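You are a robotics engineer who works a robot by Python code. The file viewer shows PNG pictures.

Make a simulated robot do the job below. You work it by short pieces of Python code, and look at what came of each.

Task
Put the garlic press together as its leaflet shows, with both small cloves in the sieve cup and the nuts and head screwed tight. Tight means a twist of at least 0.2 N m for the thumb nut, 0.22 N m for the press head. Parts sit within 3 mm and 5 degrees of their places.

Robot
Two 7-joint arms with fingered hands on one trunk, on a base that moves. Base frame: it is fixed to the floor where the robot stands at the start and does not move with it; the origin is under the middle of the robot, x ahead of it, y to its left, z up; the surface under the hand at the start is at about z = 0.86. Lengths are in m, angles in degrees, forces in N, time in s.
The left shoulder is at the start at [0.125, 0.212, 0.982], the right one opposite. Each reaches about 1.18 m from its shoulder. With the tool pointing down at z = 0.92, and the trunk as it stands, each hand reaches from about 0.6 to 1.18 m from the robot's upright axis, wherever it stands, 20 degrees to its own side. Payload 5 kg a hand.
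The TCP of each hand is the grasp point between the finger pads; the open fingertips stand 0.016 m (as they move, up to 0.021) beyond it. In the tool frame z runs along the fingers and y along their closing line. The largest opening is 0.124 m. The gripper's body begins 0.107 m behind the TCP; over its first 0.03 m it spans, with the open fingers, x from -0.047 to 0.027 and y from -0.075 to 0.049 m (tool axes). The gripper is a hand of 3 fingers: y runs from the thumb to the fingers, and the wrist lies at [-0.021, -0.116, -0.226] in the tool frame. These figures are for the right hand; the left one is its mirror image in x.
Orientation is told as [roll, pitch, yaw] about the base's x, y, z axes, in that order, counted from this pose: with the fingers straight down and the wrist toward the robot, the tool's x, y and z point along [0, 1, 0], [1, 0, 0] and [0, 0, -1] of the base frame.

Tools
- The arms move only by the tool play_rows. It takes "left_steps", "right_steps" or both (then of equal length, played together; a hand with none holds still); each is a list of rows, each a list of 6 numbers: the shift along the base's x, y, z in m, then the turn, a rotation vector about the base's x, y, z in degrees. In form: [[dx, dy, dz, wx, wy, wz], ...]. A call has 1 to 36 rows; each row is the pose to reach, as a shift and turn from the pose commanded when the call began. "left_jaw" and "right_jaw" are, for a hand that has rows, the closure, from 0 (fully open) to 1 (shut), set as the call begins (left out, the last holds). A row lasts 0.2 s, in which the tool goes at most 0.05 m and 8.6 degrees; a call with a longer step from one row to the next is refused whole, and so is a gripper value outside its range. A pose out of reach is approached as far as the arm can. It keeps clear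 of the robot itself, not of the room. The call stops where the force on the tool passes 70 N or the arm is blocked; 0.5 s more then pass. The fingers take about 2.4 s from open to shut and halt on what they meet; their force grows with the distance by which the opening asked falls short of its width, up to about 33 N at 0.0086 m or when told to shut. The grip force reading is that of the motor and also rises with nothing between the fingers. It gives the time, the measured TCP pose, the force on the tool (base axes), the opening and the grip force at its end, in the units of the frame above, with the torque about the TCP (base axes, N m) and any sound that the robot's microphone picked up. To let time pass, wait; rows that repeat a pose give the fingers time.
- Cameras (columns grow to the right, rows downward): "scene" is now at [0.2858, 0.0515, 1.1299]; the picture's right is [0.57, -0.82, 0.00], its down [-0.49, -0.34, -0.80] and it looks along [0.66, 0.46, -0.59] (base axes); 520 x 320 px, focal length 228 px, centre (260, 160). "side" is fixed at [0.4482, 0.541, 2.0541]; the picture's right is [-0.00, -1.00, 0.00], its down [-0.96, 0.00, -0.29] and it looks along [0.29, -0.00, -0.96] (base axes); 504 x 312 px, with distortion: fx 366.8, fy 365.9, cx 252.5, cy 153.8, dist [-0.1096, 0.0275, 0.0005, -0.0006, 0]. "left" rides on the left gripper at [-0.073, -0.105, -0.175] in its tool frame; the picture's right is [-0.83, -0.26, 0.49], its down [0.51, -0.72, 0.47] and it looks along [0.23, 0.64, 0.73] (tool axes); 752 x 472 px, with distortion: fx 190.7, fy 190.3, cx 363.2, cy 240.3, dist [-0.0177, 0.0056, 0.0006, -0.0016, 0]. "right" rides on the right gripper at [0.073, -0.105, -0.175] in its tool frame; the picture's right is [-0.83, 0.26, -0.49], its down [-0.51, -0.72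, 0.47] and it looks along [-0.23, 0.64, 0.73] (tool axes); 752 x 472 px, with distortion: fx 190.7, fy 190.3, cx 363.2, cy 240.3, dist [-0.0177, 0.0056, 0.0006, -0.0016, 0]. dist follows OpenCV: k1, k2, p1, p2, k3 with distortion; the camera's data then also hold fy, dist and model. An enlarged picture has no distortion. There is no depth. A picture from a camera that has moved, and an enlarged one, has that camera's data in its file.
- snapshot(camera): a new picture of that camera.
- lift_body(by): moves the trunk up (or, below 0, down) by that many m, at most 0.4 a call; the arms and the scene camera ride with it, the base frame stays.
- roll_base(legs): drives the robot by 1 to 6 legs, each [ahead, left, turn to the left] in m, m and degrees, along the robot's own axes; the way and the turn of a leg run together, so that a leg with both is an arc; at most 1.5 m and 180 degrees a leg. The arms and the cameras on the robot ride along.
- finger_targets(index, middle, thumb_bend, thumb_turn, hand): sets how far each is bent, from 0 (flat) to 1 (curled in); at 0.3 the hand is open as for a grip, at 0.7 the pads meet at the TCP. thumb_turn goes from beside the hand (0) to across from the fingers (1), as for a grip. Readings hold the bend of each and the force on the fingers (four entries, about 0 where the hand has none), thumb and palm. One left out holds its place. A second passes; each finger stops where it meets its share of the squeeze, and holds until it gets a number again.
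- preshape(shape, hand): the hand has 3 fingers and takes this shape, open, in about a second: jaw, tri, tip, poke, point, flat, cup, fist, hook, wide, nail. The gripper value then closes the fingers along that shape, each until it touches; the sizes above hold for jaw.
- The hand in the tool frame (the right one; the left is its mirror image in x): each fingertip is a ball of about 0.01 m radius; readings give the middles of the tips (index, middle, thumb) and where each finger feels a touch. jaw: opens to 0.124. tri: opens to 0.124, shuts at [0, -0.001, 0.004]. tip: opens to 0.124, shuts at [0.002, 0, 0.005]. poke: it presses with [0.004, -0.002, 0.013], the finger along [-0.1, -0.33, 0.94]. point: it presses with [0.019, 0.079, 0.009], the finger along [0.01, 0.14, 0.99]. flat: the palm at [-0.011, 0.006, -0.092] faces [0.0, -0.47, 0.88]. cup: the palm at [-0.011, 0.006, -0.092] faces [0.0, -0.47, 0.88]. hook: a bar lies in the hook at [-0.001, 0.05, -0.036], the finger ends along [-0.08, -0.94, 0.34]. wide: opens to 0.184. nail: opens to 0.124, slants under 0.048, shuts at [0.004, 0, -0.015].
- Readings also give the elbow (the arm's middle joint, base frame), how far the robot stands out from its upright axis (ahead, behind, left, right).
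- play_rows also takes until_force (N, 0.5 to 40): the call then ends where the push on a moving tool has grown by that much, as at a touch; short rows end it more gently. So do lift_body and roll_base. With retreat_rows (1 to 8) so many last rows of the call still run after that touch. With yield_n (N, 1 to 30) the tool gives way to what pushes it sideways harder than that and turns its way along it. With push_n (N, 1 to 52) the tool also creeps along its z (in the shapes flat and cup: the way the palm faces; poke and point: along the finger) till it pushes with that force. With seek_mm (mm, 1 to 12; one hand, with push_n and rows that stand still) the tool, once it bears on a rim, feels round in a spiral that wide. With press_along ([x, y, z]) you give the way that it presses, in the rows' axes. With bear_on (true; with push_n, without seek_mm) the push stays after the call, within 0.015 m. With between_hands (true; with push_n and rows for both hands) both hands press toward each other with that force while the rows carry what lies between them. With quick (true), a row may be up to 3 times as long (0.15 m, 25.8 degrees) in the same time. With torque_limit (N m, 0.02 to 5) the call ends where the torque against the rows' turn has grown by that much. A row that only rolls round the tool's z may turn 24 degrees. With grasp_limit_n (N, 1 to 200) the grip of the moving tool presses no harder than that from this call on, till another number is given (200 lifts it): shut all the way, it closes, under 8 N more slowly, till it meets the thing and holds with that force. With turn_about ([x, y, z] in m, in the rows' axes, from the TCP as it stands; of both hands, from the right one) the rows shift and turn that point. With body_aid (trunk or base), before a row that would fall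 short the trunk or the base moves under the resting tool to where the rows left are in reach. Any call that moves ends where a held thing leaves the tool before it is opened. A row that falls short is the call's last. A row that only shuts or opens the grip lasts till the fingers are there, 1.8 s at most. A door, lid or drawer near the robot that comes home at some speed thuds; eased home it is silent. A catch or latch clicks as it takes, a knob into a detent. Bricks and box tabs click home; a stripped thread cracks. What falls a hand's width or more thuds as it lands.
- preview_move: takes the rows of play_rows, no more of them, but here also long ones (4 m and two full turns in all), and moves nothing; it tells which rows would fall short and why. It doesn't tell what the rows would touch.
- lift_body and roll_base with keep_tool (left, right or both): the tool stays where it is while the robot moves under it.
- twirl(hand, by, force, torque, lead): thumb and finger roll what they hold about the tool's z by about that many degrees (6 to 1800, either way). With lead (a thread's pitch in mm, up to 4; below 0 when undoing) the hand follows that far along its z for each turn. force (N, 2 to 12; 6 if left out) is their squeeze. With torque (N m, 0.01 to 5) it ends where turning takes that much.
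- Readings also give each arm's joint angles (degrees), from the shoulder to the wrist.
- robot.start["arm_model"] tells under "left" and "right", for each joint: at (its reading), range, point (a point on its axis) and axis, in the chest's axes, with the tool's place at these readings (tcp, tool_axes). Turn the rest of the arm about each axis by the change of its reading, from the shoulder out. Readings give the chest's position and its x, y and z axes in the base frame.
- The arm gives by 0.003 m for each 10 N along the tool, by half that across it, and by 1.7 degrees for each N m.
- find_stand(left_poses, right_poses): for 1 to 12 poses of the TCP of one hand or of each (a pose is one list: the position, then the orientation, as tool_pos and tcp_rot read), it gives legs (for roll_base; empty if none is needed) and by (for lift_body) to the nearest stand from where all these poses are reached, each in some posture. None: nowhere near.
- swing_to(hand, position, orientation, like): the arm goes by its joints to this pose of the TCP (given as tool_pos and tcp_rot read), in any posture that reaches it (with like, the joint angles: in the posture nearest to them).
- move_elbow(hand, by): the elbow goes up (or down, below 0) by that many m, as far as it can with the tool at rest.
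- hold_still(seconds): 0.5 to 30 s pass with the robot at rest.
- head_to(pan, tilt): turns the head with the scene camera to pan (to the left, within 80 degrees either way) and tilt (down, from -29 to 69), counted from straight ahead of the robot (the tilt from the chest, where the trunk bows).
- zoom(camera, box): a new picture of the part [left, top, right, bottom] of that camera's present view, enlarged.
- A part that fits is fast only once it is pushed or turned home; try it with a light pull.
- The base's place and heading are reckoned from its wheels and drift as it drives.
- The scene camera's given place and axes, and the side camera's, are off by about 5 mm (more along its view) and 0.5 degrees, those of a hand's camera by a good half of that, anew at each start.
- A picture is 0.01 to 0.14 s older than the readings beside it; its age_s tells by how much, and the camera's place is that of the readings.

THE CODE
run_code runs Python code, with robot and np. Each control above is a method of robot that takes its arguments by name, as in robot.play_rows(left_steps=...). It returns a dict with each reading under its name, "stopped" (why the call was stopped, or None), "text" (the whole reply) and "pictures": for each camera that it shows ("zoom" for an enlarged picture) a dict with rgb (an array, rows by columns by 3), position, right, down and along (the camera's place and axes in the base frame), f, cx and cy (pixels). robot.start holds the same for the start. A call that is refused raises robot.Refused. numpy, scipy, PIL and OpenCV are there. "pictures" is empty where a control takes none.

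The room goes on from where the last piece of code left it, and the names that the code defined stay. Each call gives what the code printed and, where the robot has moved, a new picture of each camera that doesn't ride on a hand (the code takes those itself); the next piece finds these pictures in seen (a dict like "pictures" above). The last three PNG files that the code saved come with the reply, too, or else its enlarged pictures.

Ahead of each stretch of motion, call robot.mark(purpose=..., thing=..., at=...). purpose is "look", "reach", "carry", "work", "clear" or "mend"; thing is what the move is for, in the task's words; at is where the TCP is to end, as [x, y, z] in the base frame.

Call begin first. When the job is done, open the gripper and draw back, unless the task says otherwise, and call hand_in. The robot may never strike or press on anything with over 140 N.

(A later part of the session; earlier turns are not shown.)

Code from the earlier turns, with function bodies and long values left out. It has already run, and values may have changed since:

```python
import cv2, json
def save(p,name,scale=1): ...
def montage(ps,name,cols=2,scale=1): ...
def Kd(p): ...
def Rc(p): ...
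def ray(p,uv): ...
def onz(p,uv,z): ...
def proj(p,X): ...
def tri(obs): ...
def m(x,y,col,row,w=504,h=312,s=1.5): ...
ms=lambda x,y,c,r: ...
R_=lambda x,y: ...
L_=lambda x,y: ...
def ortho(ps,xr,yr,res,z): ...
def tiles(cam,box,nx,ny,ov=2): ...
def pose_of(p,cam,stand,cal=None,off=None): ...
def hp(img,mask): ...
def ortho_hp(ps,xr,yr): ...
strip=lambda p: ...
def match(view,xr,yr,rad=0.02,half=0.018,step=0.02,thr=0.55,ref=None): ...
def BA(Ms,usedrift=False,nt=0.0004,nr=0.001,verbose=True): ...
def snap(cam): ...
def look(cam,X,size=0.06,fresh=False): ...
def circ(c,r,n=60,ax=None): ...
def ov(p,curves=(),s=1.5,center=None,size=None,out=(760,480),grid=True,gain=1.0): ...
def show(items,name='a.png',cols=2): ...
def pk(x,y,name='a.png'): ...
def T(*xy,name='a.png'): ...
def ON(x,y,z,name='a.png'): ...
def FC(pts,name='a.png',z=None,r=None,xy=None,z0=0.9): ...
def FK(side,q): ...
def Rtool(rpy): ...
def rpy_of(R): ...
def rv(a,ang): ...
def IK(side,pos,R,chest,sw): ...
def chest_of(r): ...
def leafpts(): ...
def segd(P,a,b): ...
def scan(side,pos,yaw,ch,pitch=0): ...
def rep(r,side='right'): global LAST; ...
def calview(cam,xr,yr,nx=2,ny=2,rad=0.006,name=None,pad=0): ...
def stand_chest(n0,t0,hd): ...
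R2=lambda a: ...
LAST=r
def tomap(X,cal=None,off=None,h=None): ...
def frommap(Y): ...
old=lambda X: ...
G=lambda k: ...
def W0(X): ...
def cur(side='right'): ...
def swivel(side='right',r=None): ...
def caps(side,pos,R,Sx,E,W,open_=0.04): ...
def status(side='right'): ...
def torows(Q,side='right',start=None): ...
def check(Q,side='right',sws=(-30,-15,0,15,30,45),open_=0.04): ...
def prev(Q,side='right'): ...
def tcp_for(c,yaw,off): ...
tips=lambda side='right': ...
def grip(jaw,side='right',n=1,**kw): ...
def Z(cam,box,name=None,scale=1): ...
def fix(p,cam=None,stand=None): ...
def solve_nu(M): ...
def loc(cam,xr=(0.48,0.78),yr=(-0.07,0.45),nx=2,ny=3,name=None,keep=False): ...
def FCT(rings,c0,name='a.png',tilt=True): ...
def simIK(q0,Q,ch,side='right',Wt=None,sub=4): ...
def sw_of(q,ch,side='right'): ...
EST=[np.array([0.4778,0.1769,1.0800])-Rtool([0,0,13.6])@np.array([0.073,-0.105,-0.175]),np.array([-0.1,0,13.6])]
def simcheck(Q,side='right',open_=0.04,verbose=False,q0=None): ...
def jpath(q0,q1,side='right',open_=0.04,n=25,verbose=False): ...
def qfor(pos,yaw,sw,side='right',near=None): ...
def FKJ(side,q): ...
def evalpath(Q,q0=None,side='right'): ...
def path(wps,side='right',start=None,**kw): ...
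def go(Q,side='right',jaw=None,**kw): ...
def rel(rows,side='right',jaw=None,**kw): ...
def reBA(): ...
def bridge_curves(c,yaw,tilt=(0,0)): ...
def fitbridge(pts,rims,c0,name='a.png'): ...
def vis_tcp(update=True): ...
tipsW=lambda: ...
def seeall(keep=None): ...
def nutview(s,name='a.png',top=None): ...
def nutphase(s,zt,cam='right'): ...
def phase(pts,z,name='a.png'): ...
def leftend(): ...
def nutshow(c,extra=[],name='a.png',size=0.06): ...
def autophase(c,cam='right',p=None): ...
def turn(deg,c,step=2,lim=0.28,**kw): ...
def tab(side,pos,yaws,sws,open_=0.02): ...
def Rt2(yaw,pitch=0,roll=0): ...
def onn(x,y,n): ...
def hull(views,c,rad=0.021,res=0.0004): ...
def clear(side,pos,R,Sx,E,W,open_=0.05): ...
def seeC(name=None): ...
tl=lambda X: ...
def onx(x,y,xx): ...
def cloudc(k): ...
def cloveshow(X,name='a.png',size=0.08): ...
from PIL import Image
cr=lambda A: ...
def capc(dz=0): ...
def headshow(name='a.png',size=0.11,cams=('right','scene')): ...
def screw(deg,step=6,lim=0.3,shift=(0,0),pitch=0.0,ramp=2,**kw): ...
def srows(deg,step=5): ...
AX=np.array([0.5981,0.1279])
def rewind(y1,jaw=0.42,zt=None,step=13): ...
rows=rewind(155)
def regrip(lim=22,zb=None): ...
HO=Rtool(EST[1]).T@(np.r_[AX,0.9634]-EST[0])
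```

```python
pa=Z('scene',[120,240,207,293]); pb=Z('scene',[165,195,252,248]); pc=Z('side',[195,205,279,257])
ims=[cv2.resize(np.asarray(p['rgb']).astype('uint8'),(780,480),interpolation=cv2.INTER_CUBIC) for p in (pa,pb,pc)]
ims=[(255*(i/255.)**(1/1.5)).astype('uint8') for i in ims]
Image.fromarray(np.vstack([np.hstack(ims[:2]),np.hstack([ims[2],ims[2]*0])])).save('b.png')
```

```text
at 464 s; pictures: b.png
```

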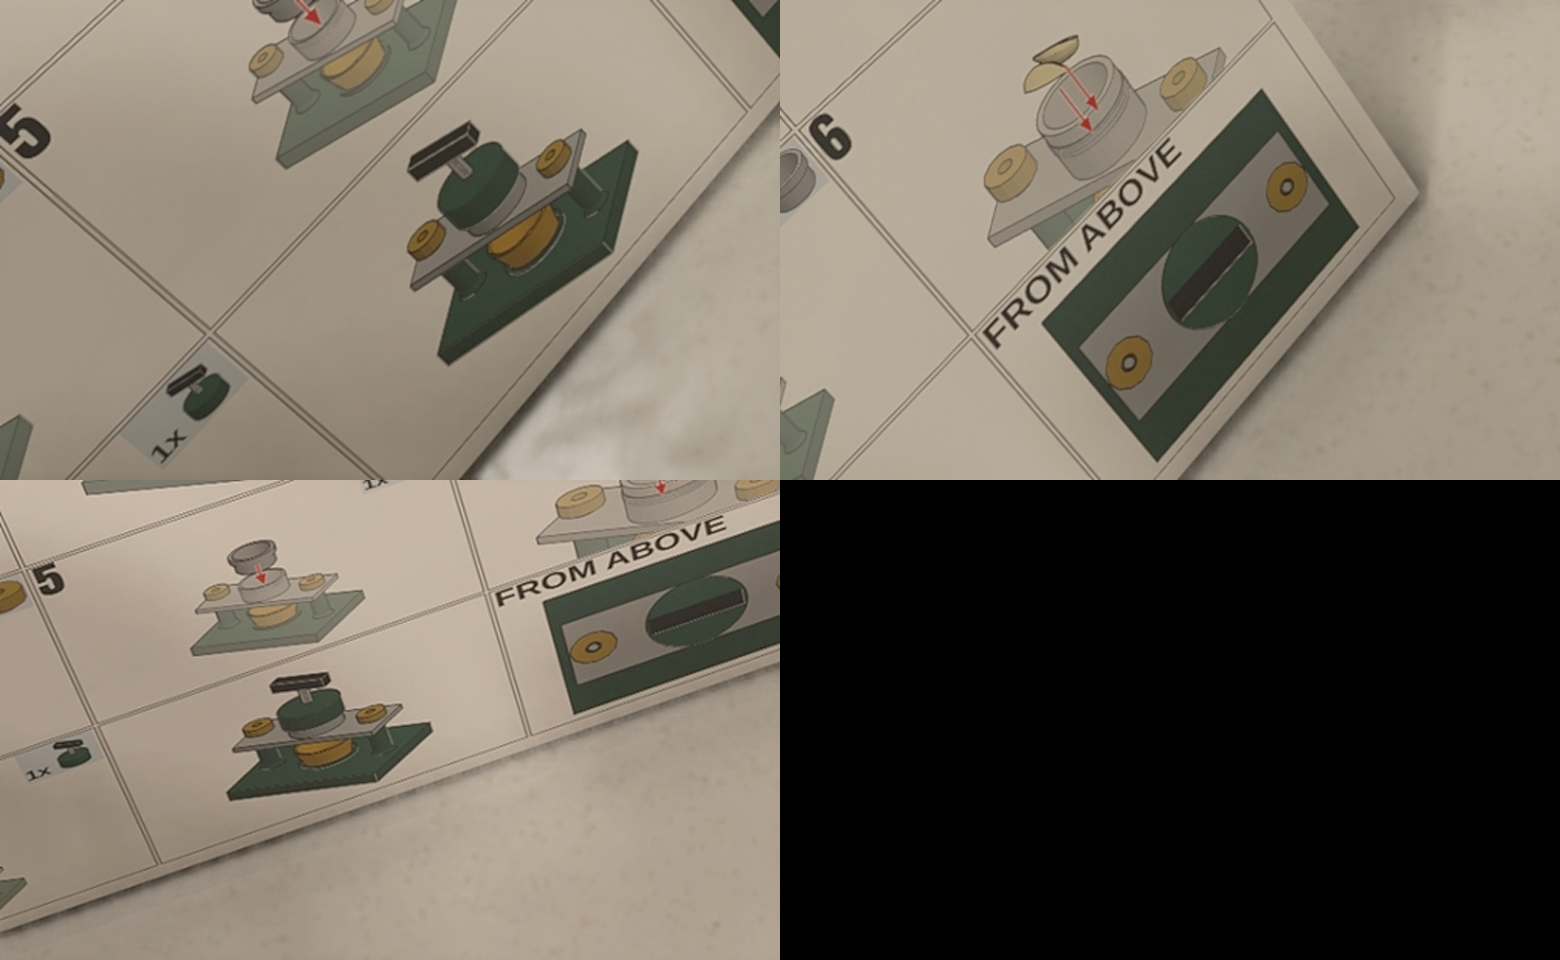

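```python
q0=qfor(EST[0],EST[1],-2)
q4=simcheck([np.r_[EST[0],0,0,y] for y in np.arange(-10,191,10.)],open_=0.036,q0=q0)
r=grip(0.38)
r=robot.move_elbow(hand='right',by=-0.11); rep(r); status()
seeall(); vis_tcp()
q4=simcheck([np.r_[EST[0],0,0,y] for y in np.arange(-10,191,10.)],open_=0.036)
rows=rewind(185,zt=0.9857)[1:]
print(np.array(rows)[-6:].round(4))
print(robot.preview_move(right_steps=rows)['text'])
HO=Rtool(EST[1]).T@(np.r_[AX,0.9617]-EST[0]); print(HO); headshow()
```

```text
rows 21 sw [0, 4, 7, 11, 14, 15, 13, 12, 11, 10, 10, 10, 10, 11, 11, 11, 12, 12, 12, 12, 12] 
  min clear 0.208 leaf_fing row 11 margins [54. 19. 23.  5. 44. 11. 23.] min|q6| 33.0 max step [ 6.  3.  3.  3. 14.  8. 20.] end [ 103.   93. -113.  116.  100. -104. -149.]
stopped None | time 465.6 | tool_pos [0.5981, 0.1276, 0.9831] | tcp_rot [-0.1, 0.0, -20.2] | contact_force [-0.4, 0.6, 1.3] | moment [0.01, -0.01, 0.0] | grip_width 0.0755 | grasp_force 0.1 | joint angles [96.0, 119.7, -114.4, 141.0, 29.8, -58.6, 80.1] | elbow [0.1576, -0.1093, 1.368] | chest position [0.1351, 0.5638, 1.3695]
   >> ["right joints allow a turn about the tool's z of: [90.0, -50.0]"]
   swivel 15 clearance 0.239 leaf_cam tips [[0.0119, 0.0481, 0.0055], [-0.0127, 0.048, 0.0048], [-0.0002, -0.0491, 0.0044]] ff [0.0, 0.0, 0.0, 0.1, 0.0, 0.0]
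stopped None | time 467.2 | tool_pos [0.5968, 0.1269, 0.9853] | tcp_rot [-0.7, 0.1, -20.1] | contact_force [0.1, 0.7, -0.1] | moment [-0.02, -0.03, 0.0] | grip_width 0.0755 | grasp_force 0.1 | joint angles [117.4, 126.5, -126.1, 141.1, 32.5, -66.7, 66.0] | elbow [0.1145, -0.0871, 1.2662] | chest position [0.1352, 0.5638, 1.3691]
   swivel 0 clearance 0.239 leaf_cam tips [[0.0119, 0.0481, 0.0055], [-0.0127, 0.048, 0.0048], [-0.0002, -0.0491, 0.0044]] ff [0.0, 0.1, 0.0, 0.0, 0.0, 0.1]
None right 72 mean shift mm [0.2  0.27]
   nu [ 0.31  0.46 -0.95] [-0.014 -0.019  0.055] rms 0.06
None scene 169 mean shift mm [ 0.66 -0.08]
   nu [ 0.39 -0.46  0.02] [ 0.022 -0.014  0.015] rms 0.07
   vision tcp [0.5967 0.1277 0.985 ] minus est mm [-1.1 -0.   0.2] minus reading [-0.1  0.8 -0.3] rpy [ -0.59   0.1  -20.16]
rows 21 sw [2, 5, 9, 13, 17, 17, 15, 13, 12, 12, 11, 11, 11, 12, 12, 12, 12, 12, 12, 12, 12] 
  min clear 0.209 leaf_fing row 11 margins [56. 19. 24.  4. 43. 11. 23.] min|q6| 31.0 max step [ 6.  3.  4.  3. 15.  8. 21.] end [ 101.   94. -111.  116.  100. -104. -149.]
[[  0.       0.       0.       0.       0.     169.7669]
 [  0.       0.       0.       0.       0.     182.1642]
 [  0.       0.       0.       0.       0.     193.1642]
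 [  0.0007   0.0001   0.0002   0.1207   0.3334 200.1636]
 [  0.0014   0.0002   0.0004   0.2284   0.6863 203.1624]
 [  0.0021   0.0003   0.0007   0.329    1.0494 205.1603]]
every row is in reach
right fingertips at the last pose, as now bent (base frame): [[0.551, 0.112, 0.979], [0.549, 0.135, 0.979], [0.647, 0.132, 0.98]]
[0.001  0.0013 0.0233]
at 467 s; pictures: scene, side, a.png
```

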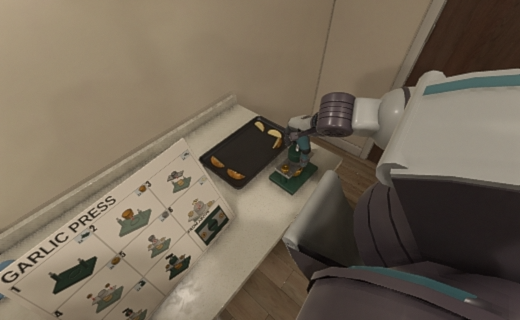

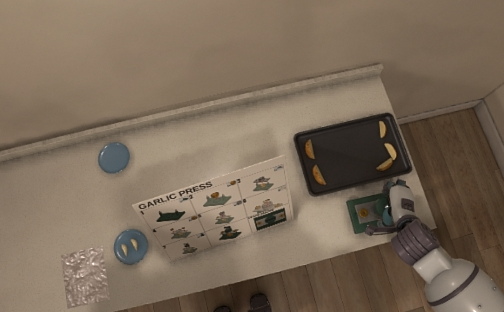

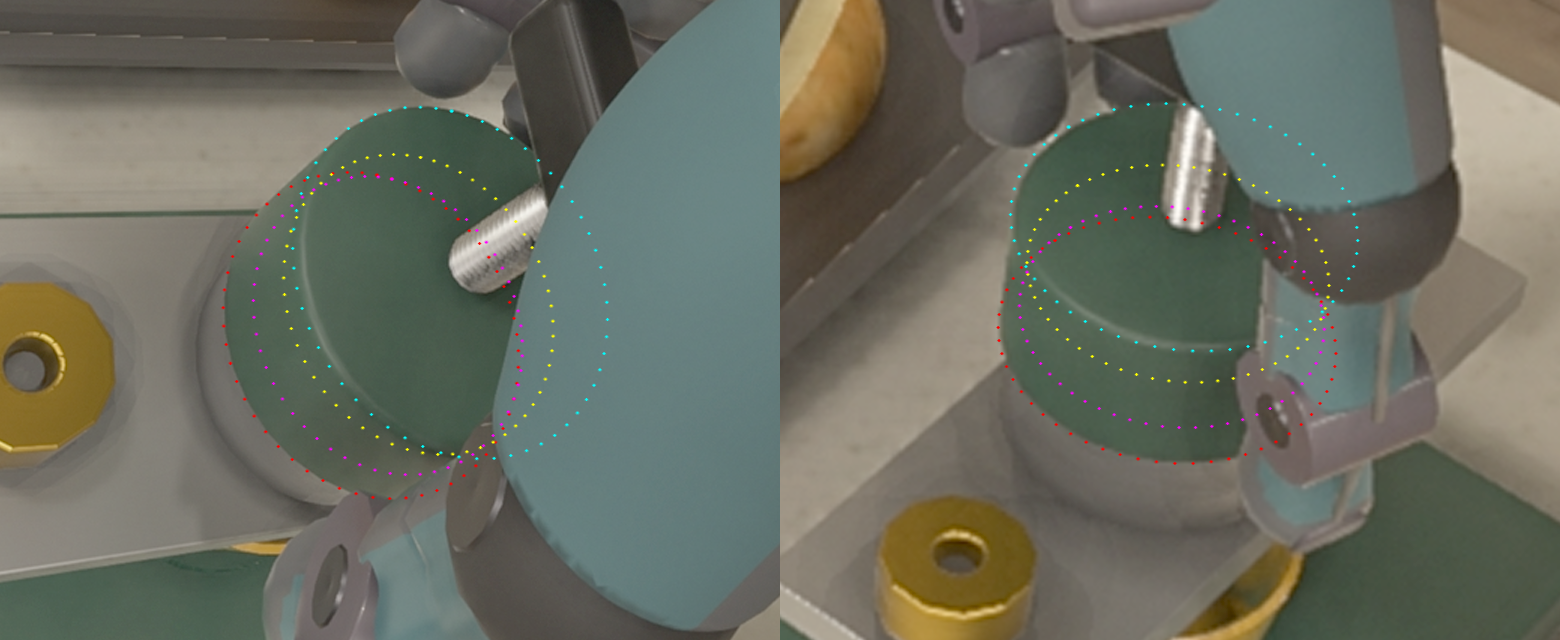

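```python
rows=rewind(178,zt=0.9865)[1:]
r=rel(rows)
seeall(); vis_tcp(); print('axis in tool',Rtool(EST[1]).T@(np.r_[AX,0.962]-EST[0]))
assert r['stopped'] is None and r['right_joint angles'][5]<-60
r=regrip(22,0.962)
if min(r['right_finger forces'][0],r['right_finger forces'][1])<5: r=grip(1.0,n=1)
HO=Rtool(EST[1]).T@(np.r_[AX,0.962]-EST[0]); print(HO)
r=screw(180,step=5,lim=0.12,push_n=3)
seeall(); vis_tcp(); print('cap bottom',capc()); headshow()
```

```text
stopped None | time 471.2 | tool_pos [0.5973, 0.1278, 0.9863] | tcp_rot [0.1, 0.1, 177.9] | contact_force [0.3, -0.2, 0.3] | moment [0.0, 0.03, 0.02] | grip_width 0.0755 | grasp_force 0.0 | joint angles [96.5, 94.7, -105.3, 114.0, 105.4, -100.4, -140.8] | elbow [0.3694, -0.0855, 1.3537] | chest position [0.1378, 0.5642, 1.3675]
   >> ["right joints allow a turn about the tool's z of: [290.0, -40.0]"]
   swivel 12 clearance 0.246 leaf_hand tips [[0.0119, 0.0481, 0.0055], [-0.0127, 0.048, 0.0048], [-0.0002, -0.0491, 0.0044]] ff [0.0, 0.0, 0.0, 0.1, 0.0, 0.0]
   moved mm [0.5 0.9 1. ]
None right 42 mean shift mm [-0.16  1.93]
   nu [0.26 1.5  0.01] [0.047 0.058 0.017] rms 0.07
None scene 159 mean shift mm [0.7  0.05]
   nu [ 0.62 -0.29 -0.17] [ 0.011 -0.009  0.018] rms 0.07
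   vision tcp [0.5989 0.1287 0.9852] minus est mm [ 0.1  0.8 -1.3] minus reading [ 1.6  0.9 -1.1] rpy [  0.12   0.11 177.9 ]
axis in tool [0.0008 0.0008 0.0232]
stopped None | time 472.7 | tool_pos [0.5989, 0.1273, 0.9856] | tcp_rot [0.3, 0.0, 178.3] | contact_force [-1.2, 0.4, -0.8] | moment [0.01, 0.02, -0.02] | grip_width 0.0523 | grasp_force 21.7 | joint angles [96.5, 94.7, -105.2, 114.0, 105.3, -100.7, -141.0] | elbow [0.3666, -0.0899, 1.3515] | chest position [0.1376, 0.5644, 1.3675]
   >> ["right joints allow a turn about the tool's z of: [290.0, -40.0]"]
   swivel 12 clearance 0.245 leaf_hand tips [[0.0123, 0.0349, 0.005], [-0.0118, 0.0355, 0.0049], [0.0005, -0.0364, 0.0029]] ff [3.1, 3.2, 0.0, 0.1, 5.6, 0.0]
   moved mm [ 1.6 -0.5 -0.7]
[[0.0093, 0.0283, 0.0053], [-0.0097, 0.028, 0.004], [0.0005, -0.0277, 0.0021]]
stopped None | time 473.2 | tool_pos [0.599, 0.1273, 0.9853] | tcp_rot [0.1, 0.1, 178.4] | contact_force [-1.3, 0.3, -0.1] | moment [0.05, 0.05, -0.04] | grip_width 0.0497 | grasp_force 22.2 | joint angles [96.5, 94.6, -105.2, 114.0, 105.3, -100.7, -141.0] | elbow [0.3666, -0.0899, 1.3515] | chest position [0.1376, 0.5643, 1.3675]
   >> ["right joints allow a turn about the tool's z of: [290.0, -40.0]"]
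   swivel 12 clearance 0.245 leaf_hand tips [[0.0124, 0.034, 0.0046], [-0.0127, 0.0338, 0.0048], [0.0, -0.0365, 0.003]] ff [9.9, 9.8, 0.0, 0.0, 19.4, 0.0]
[-0.0001  0.0007  0.024 ]
stopped None | time 480.8 | tool_pos [0.5981, 0.1265, 0.9839] | tcp_rot [0.4, -0.1, -1.9] | contact_force [1.5, -1.9, 3.6] | moment [0.01, -0.08, 0.03] | grip_width 0.0481 | grasp_force 22.2 | joint angles [94.7, 123.5, -112.0, 137.9, 39.2, -42.8, 56.2] | elbow [0.1281, -0.1002, 1.3762] | chest position [0.1379, 0.5642, 1.3675]
   >> ["right joints allow a turn about the tool's z of: [110.0, -30.0]"]
   swivel 16 clearance 0.259 leaf_fing tips [[0.0124, 0.034, 0.0046], [-0.0127, 0.0338, 0.0048], [0.0008, -0.0357, 0.003]] ff [10.9, 10.9, 0.0, 0.1, 20.3, 0.0]
   moved mm [-0.9 -0.8 -1.4]
   torque about the axis 0.032 touch [[0.0095, 0.0282, 0.0045], [-0.0101, 0.0275, 0.0038], [0.0002, -0.0278, 0.0028]] mean force None
None right 84 mean shift mm [-0.01  0.01]
   nu [0.38 0.37 0.02] [-0.058  0.061  0.008] rms 0.06
None scene 160 mean shift mm [ 0.65 -0.02]
   nu [ 0.39 -0.19 -0.24] [ 0.002 -0.019  0.014] rms 0.07
   vision tcp [0.5972 0.1269 0.984 ] minus est mm [-0.9  0.4  0.1] minus reading [-0.9  0.4  0.1] rpy [ 0.34 -0.05 -1.9 ]
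cap bottom [0.5979 0.1269 0.96  ]
at 481 s; pictures: scene, side, a.png
```

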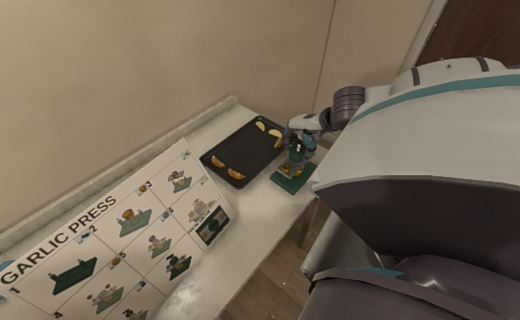

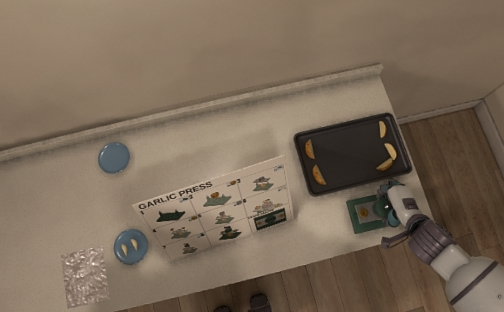

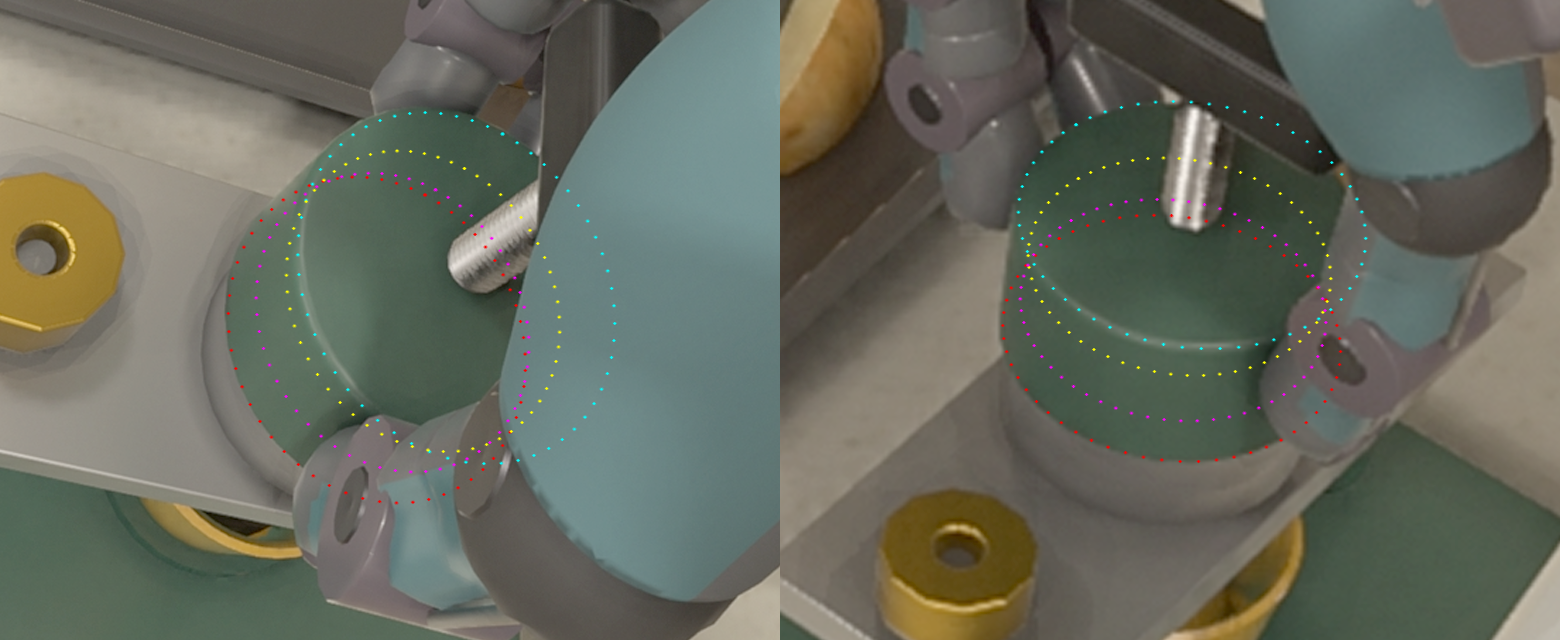

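```python
print(robot.preview_move(right_steps=srows(66,3))['text'])
q4=simcheck([np.r_[EST[0],0,0,y] for y in np.arange(-5,-70,-5.)],open_=0.03,verbose=True)
```

```text
every row is in reach
right fingertips at the last pose, as now bent (base frame): [[0.623, 0.101, 0.977], [0.599, 0.091, 0.977], [0.585, 0.161, 0.979]]
rows 13 sw [15, 14, 13, 12, 11, 10, 9, 9, 8, 8, 8, 8, 8] 
  min clear 0.174 leaf_cam row 13 margins [ 57.  24.  21.   1. 127.  18.  51.] min|q6| 46.0 max step [2. 2. 2. 1. 2. 5. 6.] end [ 113.  109. -126.  141.   36.  -97.  121.]
[[  96.  123. -113.  139.   37.  -46.   60.]
 [  98.  123. -115.  140.   34.  -51.   65.]
 [ 100.  123. -116.  141.   32.  -55.   71.]
 [ 102.  122. -117.  141.   31.  -60.   76.]
 [ 103.  121. -119.  142.   30.  -64.   81.]
 [ 105.  120. -120.  142.   29.  -69.   86.]
 [ 106.  118. -121.  143.   29.  -73.   91.]
 [ 107.  117. -122.  143.   29.  -78.   96.]
 [ 108.  115. -123.  143.   29.  -82.  101.]
 [ 109.  114. -124.  143.   30.  -86.  106.]
 [ 110.  112. -124.  142.   32.  -90.  111.]
 [ 112.  110. -125.  142.   34.  -94.  116.]
 [ 113.  109. -126.  141.   36.  -97.  121.]]
at 481 s; pictures: scene, side
```

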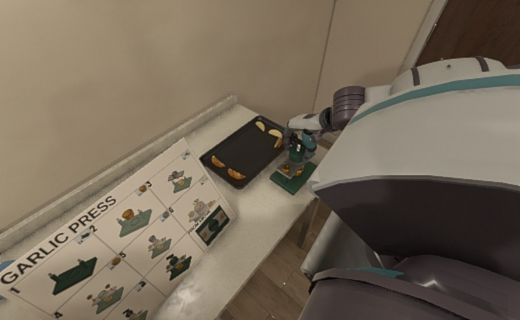

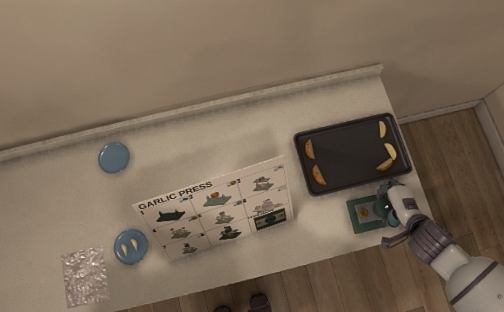

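```python
r=screw(66,step=3,lim=0.15,push_n=3,shift=(0.0,0.0005))
seeall(); vis_tcp(); print('cap bottom',capc()); headshow()
```

```text
stopped None | time 485.7 | tool_pos [0.5988, 0.1264, 0.9827] | tcp_rot [0.4, -0.1, -67.9] | contact_force [1.0, -1.1, 3.3] | moment [-0.02, -0.03, -0.01] | grip_width 0.048 | grasp_force 21.8 | joint angles [109.0, 106.7, -123.4, 141.1, 37.4, -97.5, 126.0] | elbow [0.2686, -0.1087, 1.3301] | chest position [0.1373, 0.5645, 1.3675]
   >> ["right joints allow a turn about the tool's z of: [50.0, -90.0]"]
   swivel 9 clearance 0.172 leaf_cam tips [[0.0126, 0.0341, 0.0053], [-0.0122, 0.0342, 0.005], [-0.0004, -0.0357, 0.0037]] ff [11.9, 12.4, 0.0, 0.0, 21.0, 0.0]
   moved mm [ 0.7 -0.1 -1.2]
   torque about the axis -0.01 touch [[0.0088, 0.0281, 0.0052], [-0.0105, 0.0273, 0.0042], [-0.0002, -0.0278, 0.0029]] mean force None
None right 53 mean shift mm [-1.44  0.06]
   nu [-1.21  0.84 -0.21] [-0.124  0.067  0.129] rms 0.05
None scene 167 mean shift mm [ 0.7  -0.03]
   nu [ 0.82 -0.23 -0.07] [0.004 0.005 0.01 ] rms 0.07
   vision tcp [0.5972 0.1282 0.9833] minus est mm [-1.6  1.8  0.6] minus reading [-1.6  1.8  0.6] rpy [  0.36  -0.19 -67.82]
cap bottom [0.5976 0.1275 0.9593]
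at 486 s; pictures: scene, side, a.png
```

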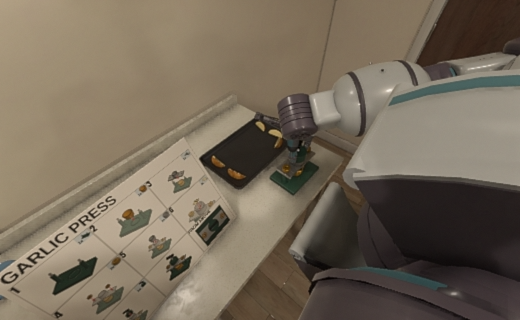

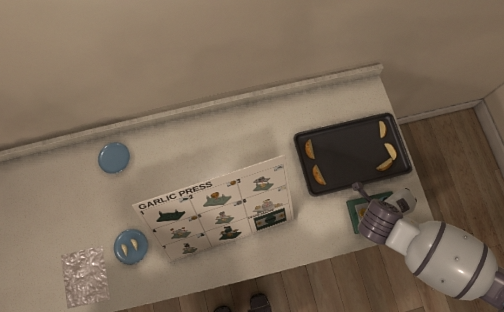

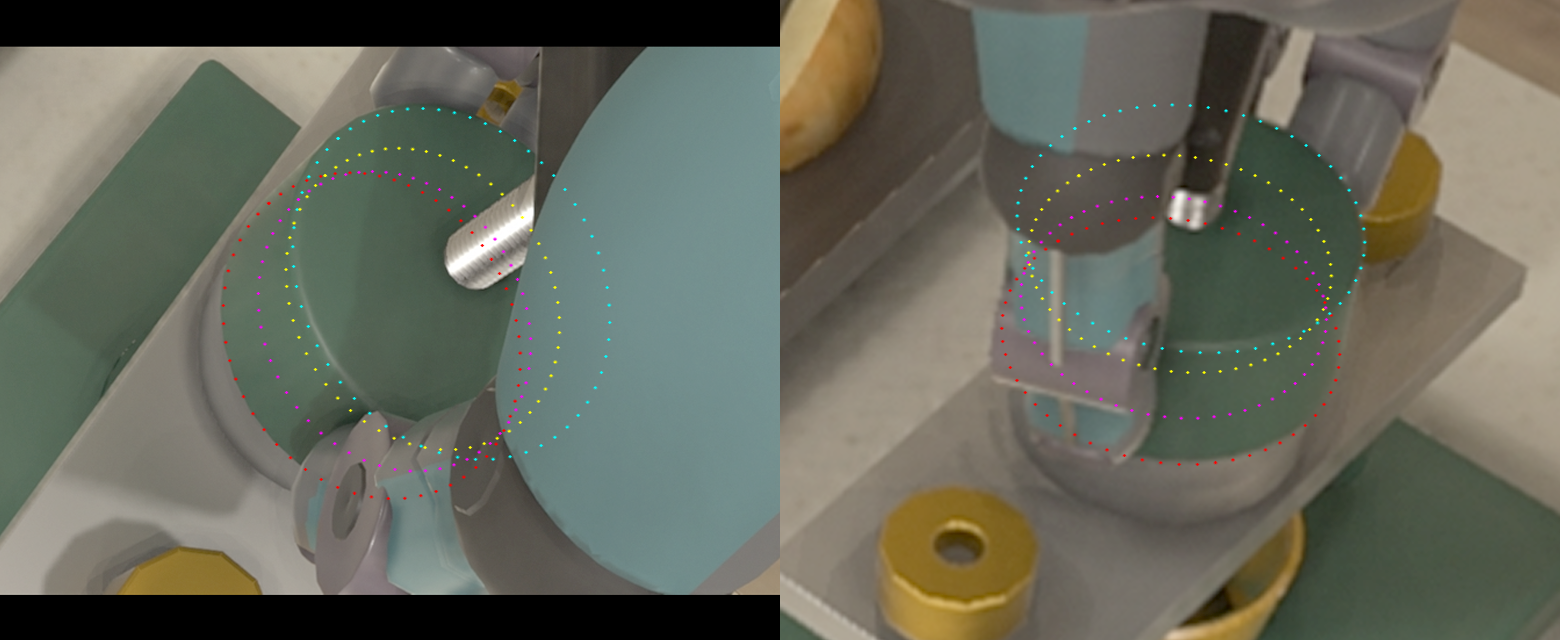

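```python
print(robot.preview_move(right_steps=srows(42,3))['text'])
q4=simcheck([np.r_[EST[0],0,0,y] for y in np.arange(-72,-115,-4.)],open_=0.03,verbose=True)
print('return from end'); simcheck([np.r_[EST[0],0,0,y] for y in np.arange(-100,181,10.)],open_=0.036,q0=q4[8])
print('return from here'); simcheck([np.r_[EST[0],0,0,y] for y in np.arange(-60,181,10.)],open_=0.036)
```

```text
every row is in reach
right fingertips at the last pose, as now bent (base frame): [[0.598, 0.092, 0.977], [0.576, 0.1, 0.977], [0.611, 0.162, 0.978]]
rows 11 sw [9, 9, 9, 9, 9, 9, 9, 10, 10, 10, 10] 
  min clear 0.167 leaf_cam row 3 margins [55. 42. 20.  4. 98.  4.  4.] min|q6| 100.0 max step [1. 1. 0. 1. 3. 2. 4.] end [ 115.   96. -127.  131.   66. -111.  168.]
[[ 110.  105. -124.  140.   40. -100.  130.]
 [ 111.  104. -124.  140.   42. -102.  134.]
 [ 111.  103. -125.  139.   45. -104.  138.]
 [ 112.  102. -125.  138.   47. -105.  142.]
 [ 112.  101. -125.  137.   50. -106.  146.]
 [ 113.  100. -126.  136.   52. -108.  150.]
 [ 114.   99. -126.  135.   55. -108.  154.]
 [ 114.   98. -126.  134.   58. -109.  157.]
 [ 115.   97. -126.  133.   61. -110.  161.]
 [ 115.   96. -127.  132.   64. -110.  165.]
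 [ 115.   96. -127.  131.   66. -111.  168.]]
return from end
rows 29 sw [10, 9, 9, 9, 9, 10, 11, 12, 13, 16, 19, 23, 29, 39, 37, 30, 27, 25, 23, 22, 21, 20, 19, 18, 17, 16, 15, 15, 14] 
  min clear 0.167 leaf_cam row 3 margins [56. 24. 21.  1. 36.  6. 15.] min|q6| 11.0 max step [17.  3. 11.  3. 35. 11. 42.] end [  81.   94.  -91.  114.  105.  -99. -143.]
return from here
rows 25 sw [10, 10, 11, 12, 14, 16, 19, 23, 29, 39, 37, 31, 27, 25, 23, 22, 21, 20, 19, 18, 17, 16, 15, 15, 14] 
  min clear 0.177 leaf_cam row 1 margins [63. 24. 25.  1. 36. 16. 29.] min|q6| 11.0 max step [18.  3. 11.  3. 36. 11. 43.] end [  80.   94.  -90.  114.  105.  -99. -143.]
at 486 s; pictures: scene, side
```

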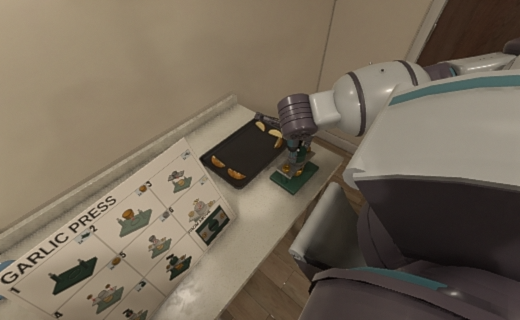

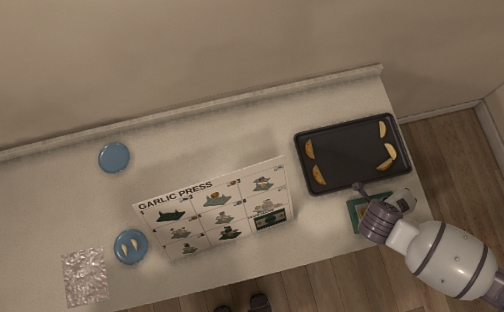

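```python
r=screw(36,step=3,lim=0.15,push_n=3)
seeall(); vis_tcp(); print('cap bottom',capc()); headshow()
```

```text
stopped None | time 488.6 | tool_pos [0.5991, 0.1268, 0.9824] | tcp_rot [0.2, -0.4, -104.1] | contact_force [0.5, -0.9, 2.9] | moment [0.0, -0.03, 0.02] | grip_width 0.0478 | grasp_force 22.4 | joint angles [111.6, 96.5, -123.8, 133.4, 60.9, -109.6, 161.6] | elbow [0.3501, -0.0945, 1.3382] | chest position [0.1376, 0.5646, 1.3675]
   >> ["right joints allow a turn about the tool's z of: [10.0, -130.0]"]
   swivel 10 clearance 0.183 leaf_fore tips [[0.0126, 0.0341, 0.0053], [-0.0122, 0.0342, 0.005], [-0.0004, -0.0357, 0.0037]] ff [11.8, 12.3, 0.0, 0.0, 21.0, 0.0]
   moved mm [ 0.3  0.4 -0.3]
   torque about the axis 0.019 touch [[0.0083, 0.0276, 0.0048], [-0.0101, 0.0282, 0.0044], [0.0001, -0.0275, 0.0025]] mean force None
None right 48 mean shift mm [-1.15  2.45]
   nu [-0.93  2.29  0.79] [ 0.031 -0.011 -0.028] rms 0.05
None scene 168 mean shift mm [0.71 0.03]
   nu [ 0.67 -0.19 -0.08] [ 0.008 -0.004  0.011] rms 0.07
   vision tcp [0.5975 0.1287 0.9829] minus est mm [-1.6  1.9  0.5] minus reading [-1.6  1.9  0.5] rpy [   0.3    -0.37 -104.  ]
cap bottom [0.5974 0.1279 0.9589]
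at 489 s; pictures: scene, side, a.png
```

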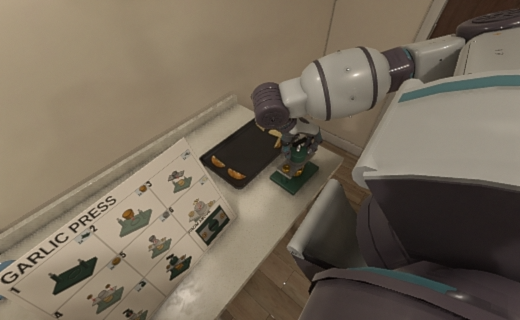

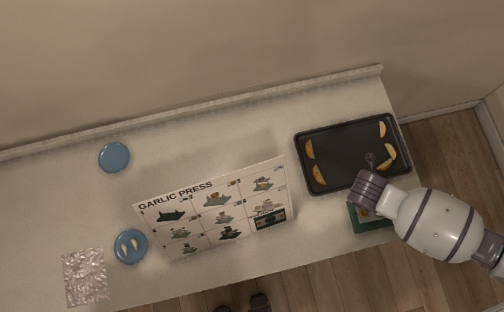

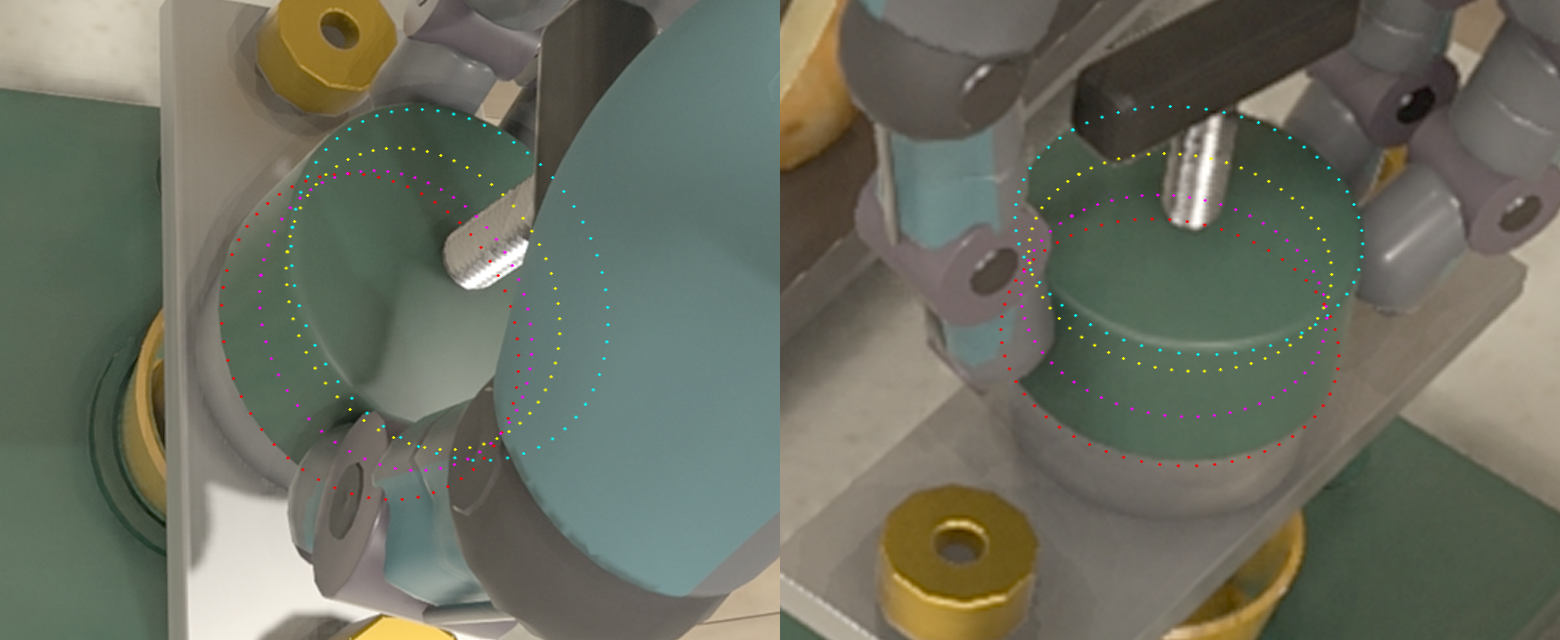

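```python
AX=np.array([0.5980,0.1279])
rows=rewind(-15,zt=0.9845)
r=rel(rows,jaw=0.38)
sw,Sx,E,W=swivel('right'); o,E0_,W=IK('right',cur()[0],cur()[1],chest_of(LAST),0); by=float(E0_[2]-E[2]); print(sw,by)
r=robot.move_elbow(hand='right',by=round(by,3)); rep(r); status()
seeall(); vis_tcp()
q4=simcheck([np.r_[EST[0],0,0,y] for y in np.arange(-10,161,10.)],open_=0.036)
if np.abs(q4[:,5]).min()>22:
    r=rel(rewind(150,zt=0.9845)[1:])
    seeall(); vis_tcp()
HO=Rtool(EST[1]).T@(np.r_[AX,0.9596]-EST[0]); print(HO); headshow()
```

```text
stopped None | time 492.6 | tool_pos [0.5976, 0.1265, 0.9839] | tcp_rot [-0.3, 0.3, -15.1] | contact_force [0.4, 0.5, -0.1] | moment [0.01, -0.01, -0.03] | grip_width 0.0769 | grasp_force 0.1 | joint angles [91.5, 119.7, -111.5, 140.0, 30.7, -53.2, 76.4] | elbow [0.1564, -0.1053, 1.3843] | chest position [0.1345, 0.5639, 1.3696]
   >> ["right joints allow a turn about the tool's z of: [100.0, -40.0]"]
   swivel 18 clearance 0.250 leaf_cam tips [[0.0122, 0.0485, 0.0052], [-0.0118, 0.0485, 0.0057], [0.0004, -0.0489, 0.004]] ff [0.0, 0.1, 0.0, 0.0, 0.1, 0.0]
   moved mm [-1.5 -0.3  1.5]
17.527484632676337 -0.11468864774362353
stopped None | time 494.3 | tool_pos [0.598, 0.1264, 0.9836] | tcp_rot [-0.2, 0.2, -14.8] | contact_force [-0.7, 0.0, 0.6] | moment [0.01, -0.03, 0.0] | grip_width 0.0769 | grasp_force 0.1 | joint angles [117.2, 127.6, -125.4, 139.9, 35.5, -62.3, 58.9] | elbow [0.1029, -0.0896, 1.2676] | chest position [0.135, 0.5641, 1.3694]
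   swivel -0 clearance 0.250 leaf_cam tips [[0.0122, 0.0485, 0.0052], [-0.0118, 0.0485, 0.0057], [0.0004, -0.0489, 0.004]] ff [0.0, 0.0, 0.0, 0.0, 0.0, 0.0]
None right 76 mean shift mm [-0.76  1.15]
   nu [-0.96  1.04 -0.26] [ 0.034 -0.034 -0.051] rms 0.07
None scene 166 mean shift mm [ 0.69 -0.12]
   nu [ 0.5  -0.49  0.1 ] [ 0.023 -0.007  0.014] rms 0.07
   vision tcp [0.5983 0.1267 0.9834] minus est mm [ 0.9 -1.4 -1.1] minus reading [ 0.3  0.3 -0.2] rpy [ -0.19   0.33 -14.76]
rows 18 sw [1, 4, 8, 12, 15, 15, 14, 12, 11, 11, 10, 11, 11, 11, 11, 12, 12, 12] 
  min clear 0.209 leaf_fing row 11 margins [55. 19. 23.  5. 44. 20. 42.] min|q6| 33.0 max step [ 6.  3.  4.  3. 14.  8. 20.] end [ 103.   97. -113.  111.  111.  -95. -130.]
stopped None | time 498.3 | tool_pos [0.5991, 0.1292, 0.9851] | tcp_rot [0.1, 0.0, 149.8] | contact_force [-0.5, 0.9, 0.8] | moment [0.02, 0.0, 0.01] | grip_width 0.0769 | grasp_force 0.1 | joint angles [104.3, 98.0, -114.4, 109.8, 114.4, -91.4, -123.2] | elbow [0.3343, -0.0976, 1.3522] | chest position [0.1306, 0.5623, 1.3734]
   >> ["right joints allow a turn about the tool's z of: [260.0, -70.0]"]
   swivel 12 clearance 0.230 leaf_fing tips [[0.0122, 0.0485, 0.0052], [-0.0118, 0.0485, 0.0057], [0.0004, -0.0489, 0.004]] ff [0.0, 0.1, 0.0, 0.0, 0.1, 0.1]
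   moved mm [1.1 2.8 1.5]
None right 22 mean shift mm [1.75 1.22]
   nu [ 1.28  0.93 -0.24] [ 0.053 -0.086  0.009] rms 0.06
None scene 162 mean shift mm [0.65 0.08]
   nu [ 0.64 -0.23 -0.15] [ 0.01  -0.005  0.015] rms 0.07
   vision tcp [0.5991 0.1299 0.9854] minus est mm [0.5 2.3 0.9] minus reading [-0.   0.7  0.3] rpy [  0.11   0.05 149.83]
[ 0.0022 -0.      0.0258]
at 498 s; pictures: scene, side, a.png
```

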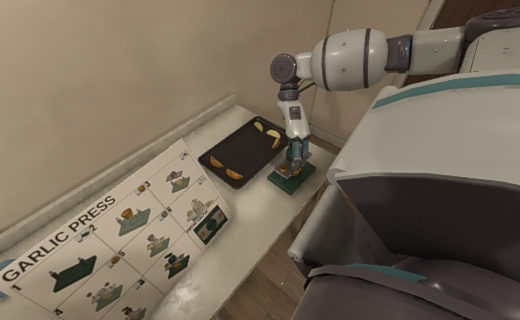

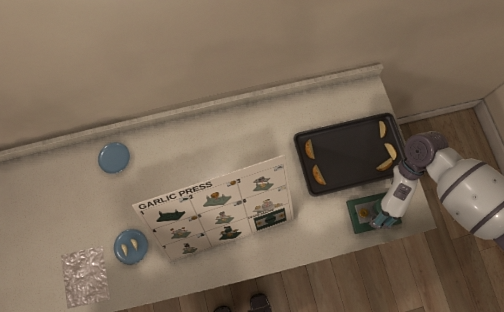

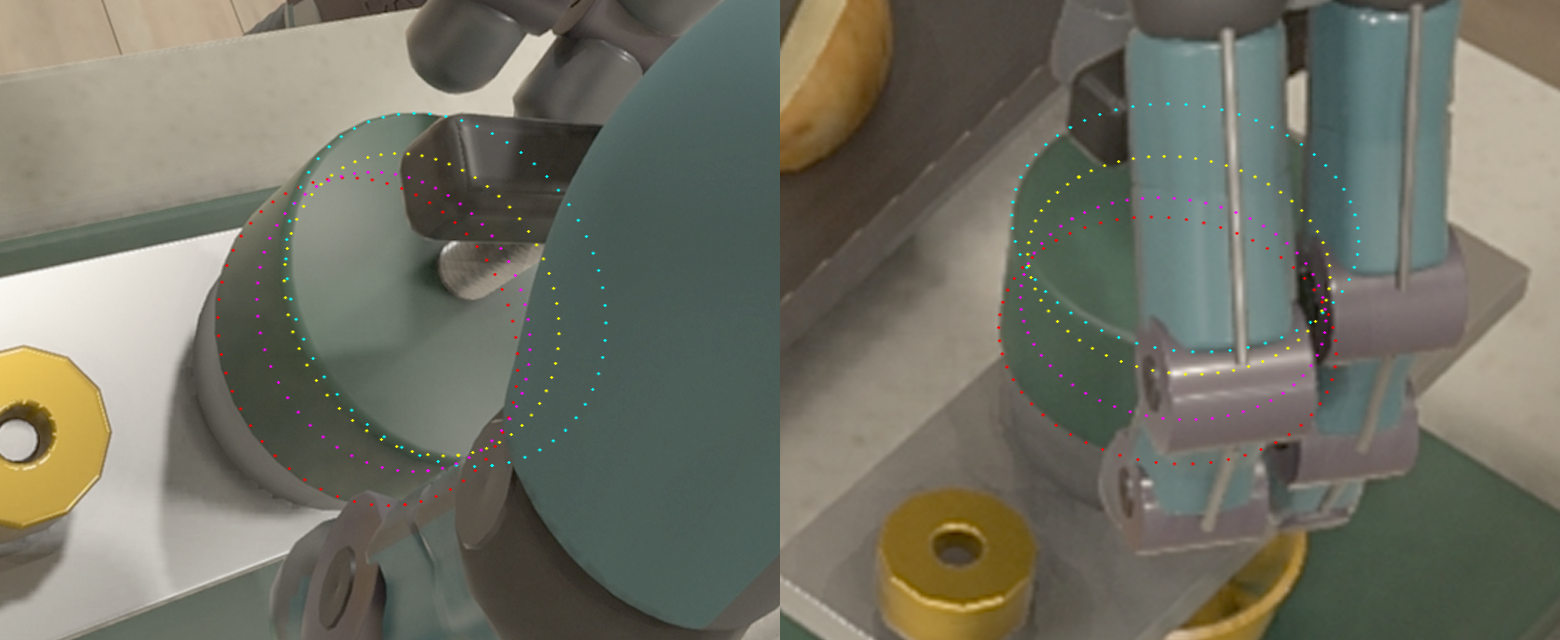

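```python
r=regrip(24,0.9596)
if min(r['right_finger forces'][0],r['right_finger forces'][1])<6: r=grip(1.0,n=1)
HO=Rtool(EST[1]).T@(np.r_[AX,0.9596]-EST[0]); print(HO)
r=screw(144,step=4,lim=0.13,push_n=3)
seeall(); vis_tcp(); print('cap bottom',capc()); headshow()
```

```text
stopped None | time 499.8 | tool_pos [0.5976, 0.1273, 0.9822] | tcp_rot [0.1, 0.0, 149.7] | contact_force [-0.9, 0.7, 0.4] | moment [-0.01, 0.01, -0.04] | grip_width 0.052 | grasp_force 23.9 | joint angles [104.1, 98.1, -114.5, 109.6, 114.3, -91.3, -123.6] | elbow [0.3336, -0.0971, 1.3524] | chest position [0.1306, 0.5623, 1.3734]
   >> ["right joints allow a turn about the tool's z of: [260.0, -70.0]"]
   swivel 12 clearance 0.236 leaf_fing tips [[0.0128, 0.0334, 0.005], [-0.0116, 0.0354, 0.0057], [-0.0003, -0.037, 0.0027]] ff [3.8, 3.9, 0.0, 0.0, 6.9, 0.1]
   moved mm [-1.5 -1.9 -2.9]
[[0.0098, 0.027, 0.005], [-0.0092, 0.0285, 0.0056], [-0.0001, -0.029, 0.0032]]
stopped None | time 500.1 | tool_pos [0.5978, 0.1271, 0.9818] | tcp_rot [0.1, 0.0, 149.7] | contact_force [-1.8, 0.5, 0.9] | moment [0.05, 0.03, -0.02] | grip_width 0.0506 | grasp_force 23.9 | joint angles [104.0, 98.1, -114.5, 109.5, 114.3, -91.3, -123.7] | elbow [0.3336, -0.0971, 1.3524] | chest position [0.1307, 0.5622, 1.3734]
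   >> ["right joints allow a turn about the tool's z of: [260.0, -70.0]"]
   swivel 12 clearance 0.236 leaf_fing tips [[0.0128, 0.0334, 0.005], [-0.013, 0.0355, 0.0046], [-0.0004, -0.0363, 0.0032]] ff [10.7, 10.1, 0.0, 0.0, 20.2, 0.0]
[-0.      0.0007  0.024 ]
stopped None | time 507.7 | tool_pos [0.5983, 0.1268, 0.9823] | tcp_rot [0.3, -0.1, 6.0] | contact_force [3.2, 2.8, 1.7] | moment [-0.01, -0.07, 0.02] | grip_width 0.0494 | grasp_force 23.9 | joint angles [98.7, 124.0, -115.8, 135.2, 46.6, -39.8, 40.8] | elbow [0.1167, -0.1031, 1.3582] | chest position [0.1306, 0.5628, 1.3734]
   >> ["right joints allow a turn about the tool's z of: [120.0, -20.0]"]
   swivel 13 clearance 0.254 leaf_fing tips [[0.0128, 0.0334, 0.005], [-0.0123, 0.0337, 0.0046], [0.0016, -0.0365, 0.003]] ff [13.6, 11.9, 0.0, 0.1, 21.3, 0.0]
   moved mm [ 0.5 -0.3  0.5]
   torque about the axis 0.018 touch [[0.0113, 0.0269, 0.005], [-0.0091, 0.028, 0.0043], [0.0013, -0.0285, 0.0031]] mean force None
None right 93 mean shift mm [-0.97  1.56]
   nu [-1.18  0.94  0.21] [ 0.073 -0.036  0.053] rms 0.05
None scene 167 mean shift mm [ 0.73 -0.02]
   nu [ 0.58 -0.29  0.01] [ 0.013 -0.006  0.013] rms 0.07
   vision tcp [0.5975 0.1271 0.9808] minus est mm [-0.8  0.3 -1.5] minus reading [-0.8  0.3 -1.5] rpy [ 0.34 -0.08  6.12]
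cap bottom [0.5983 0.1273 0.9568]
at 508 s; pictures: scene, side, a.png
```

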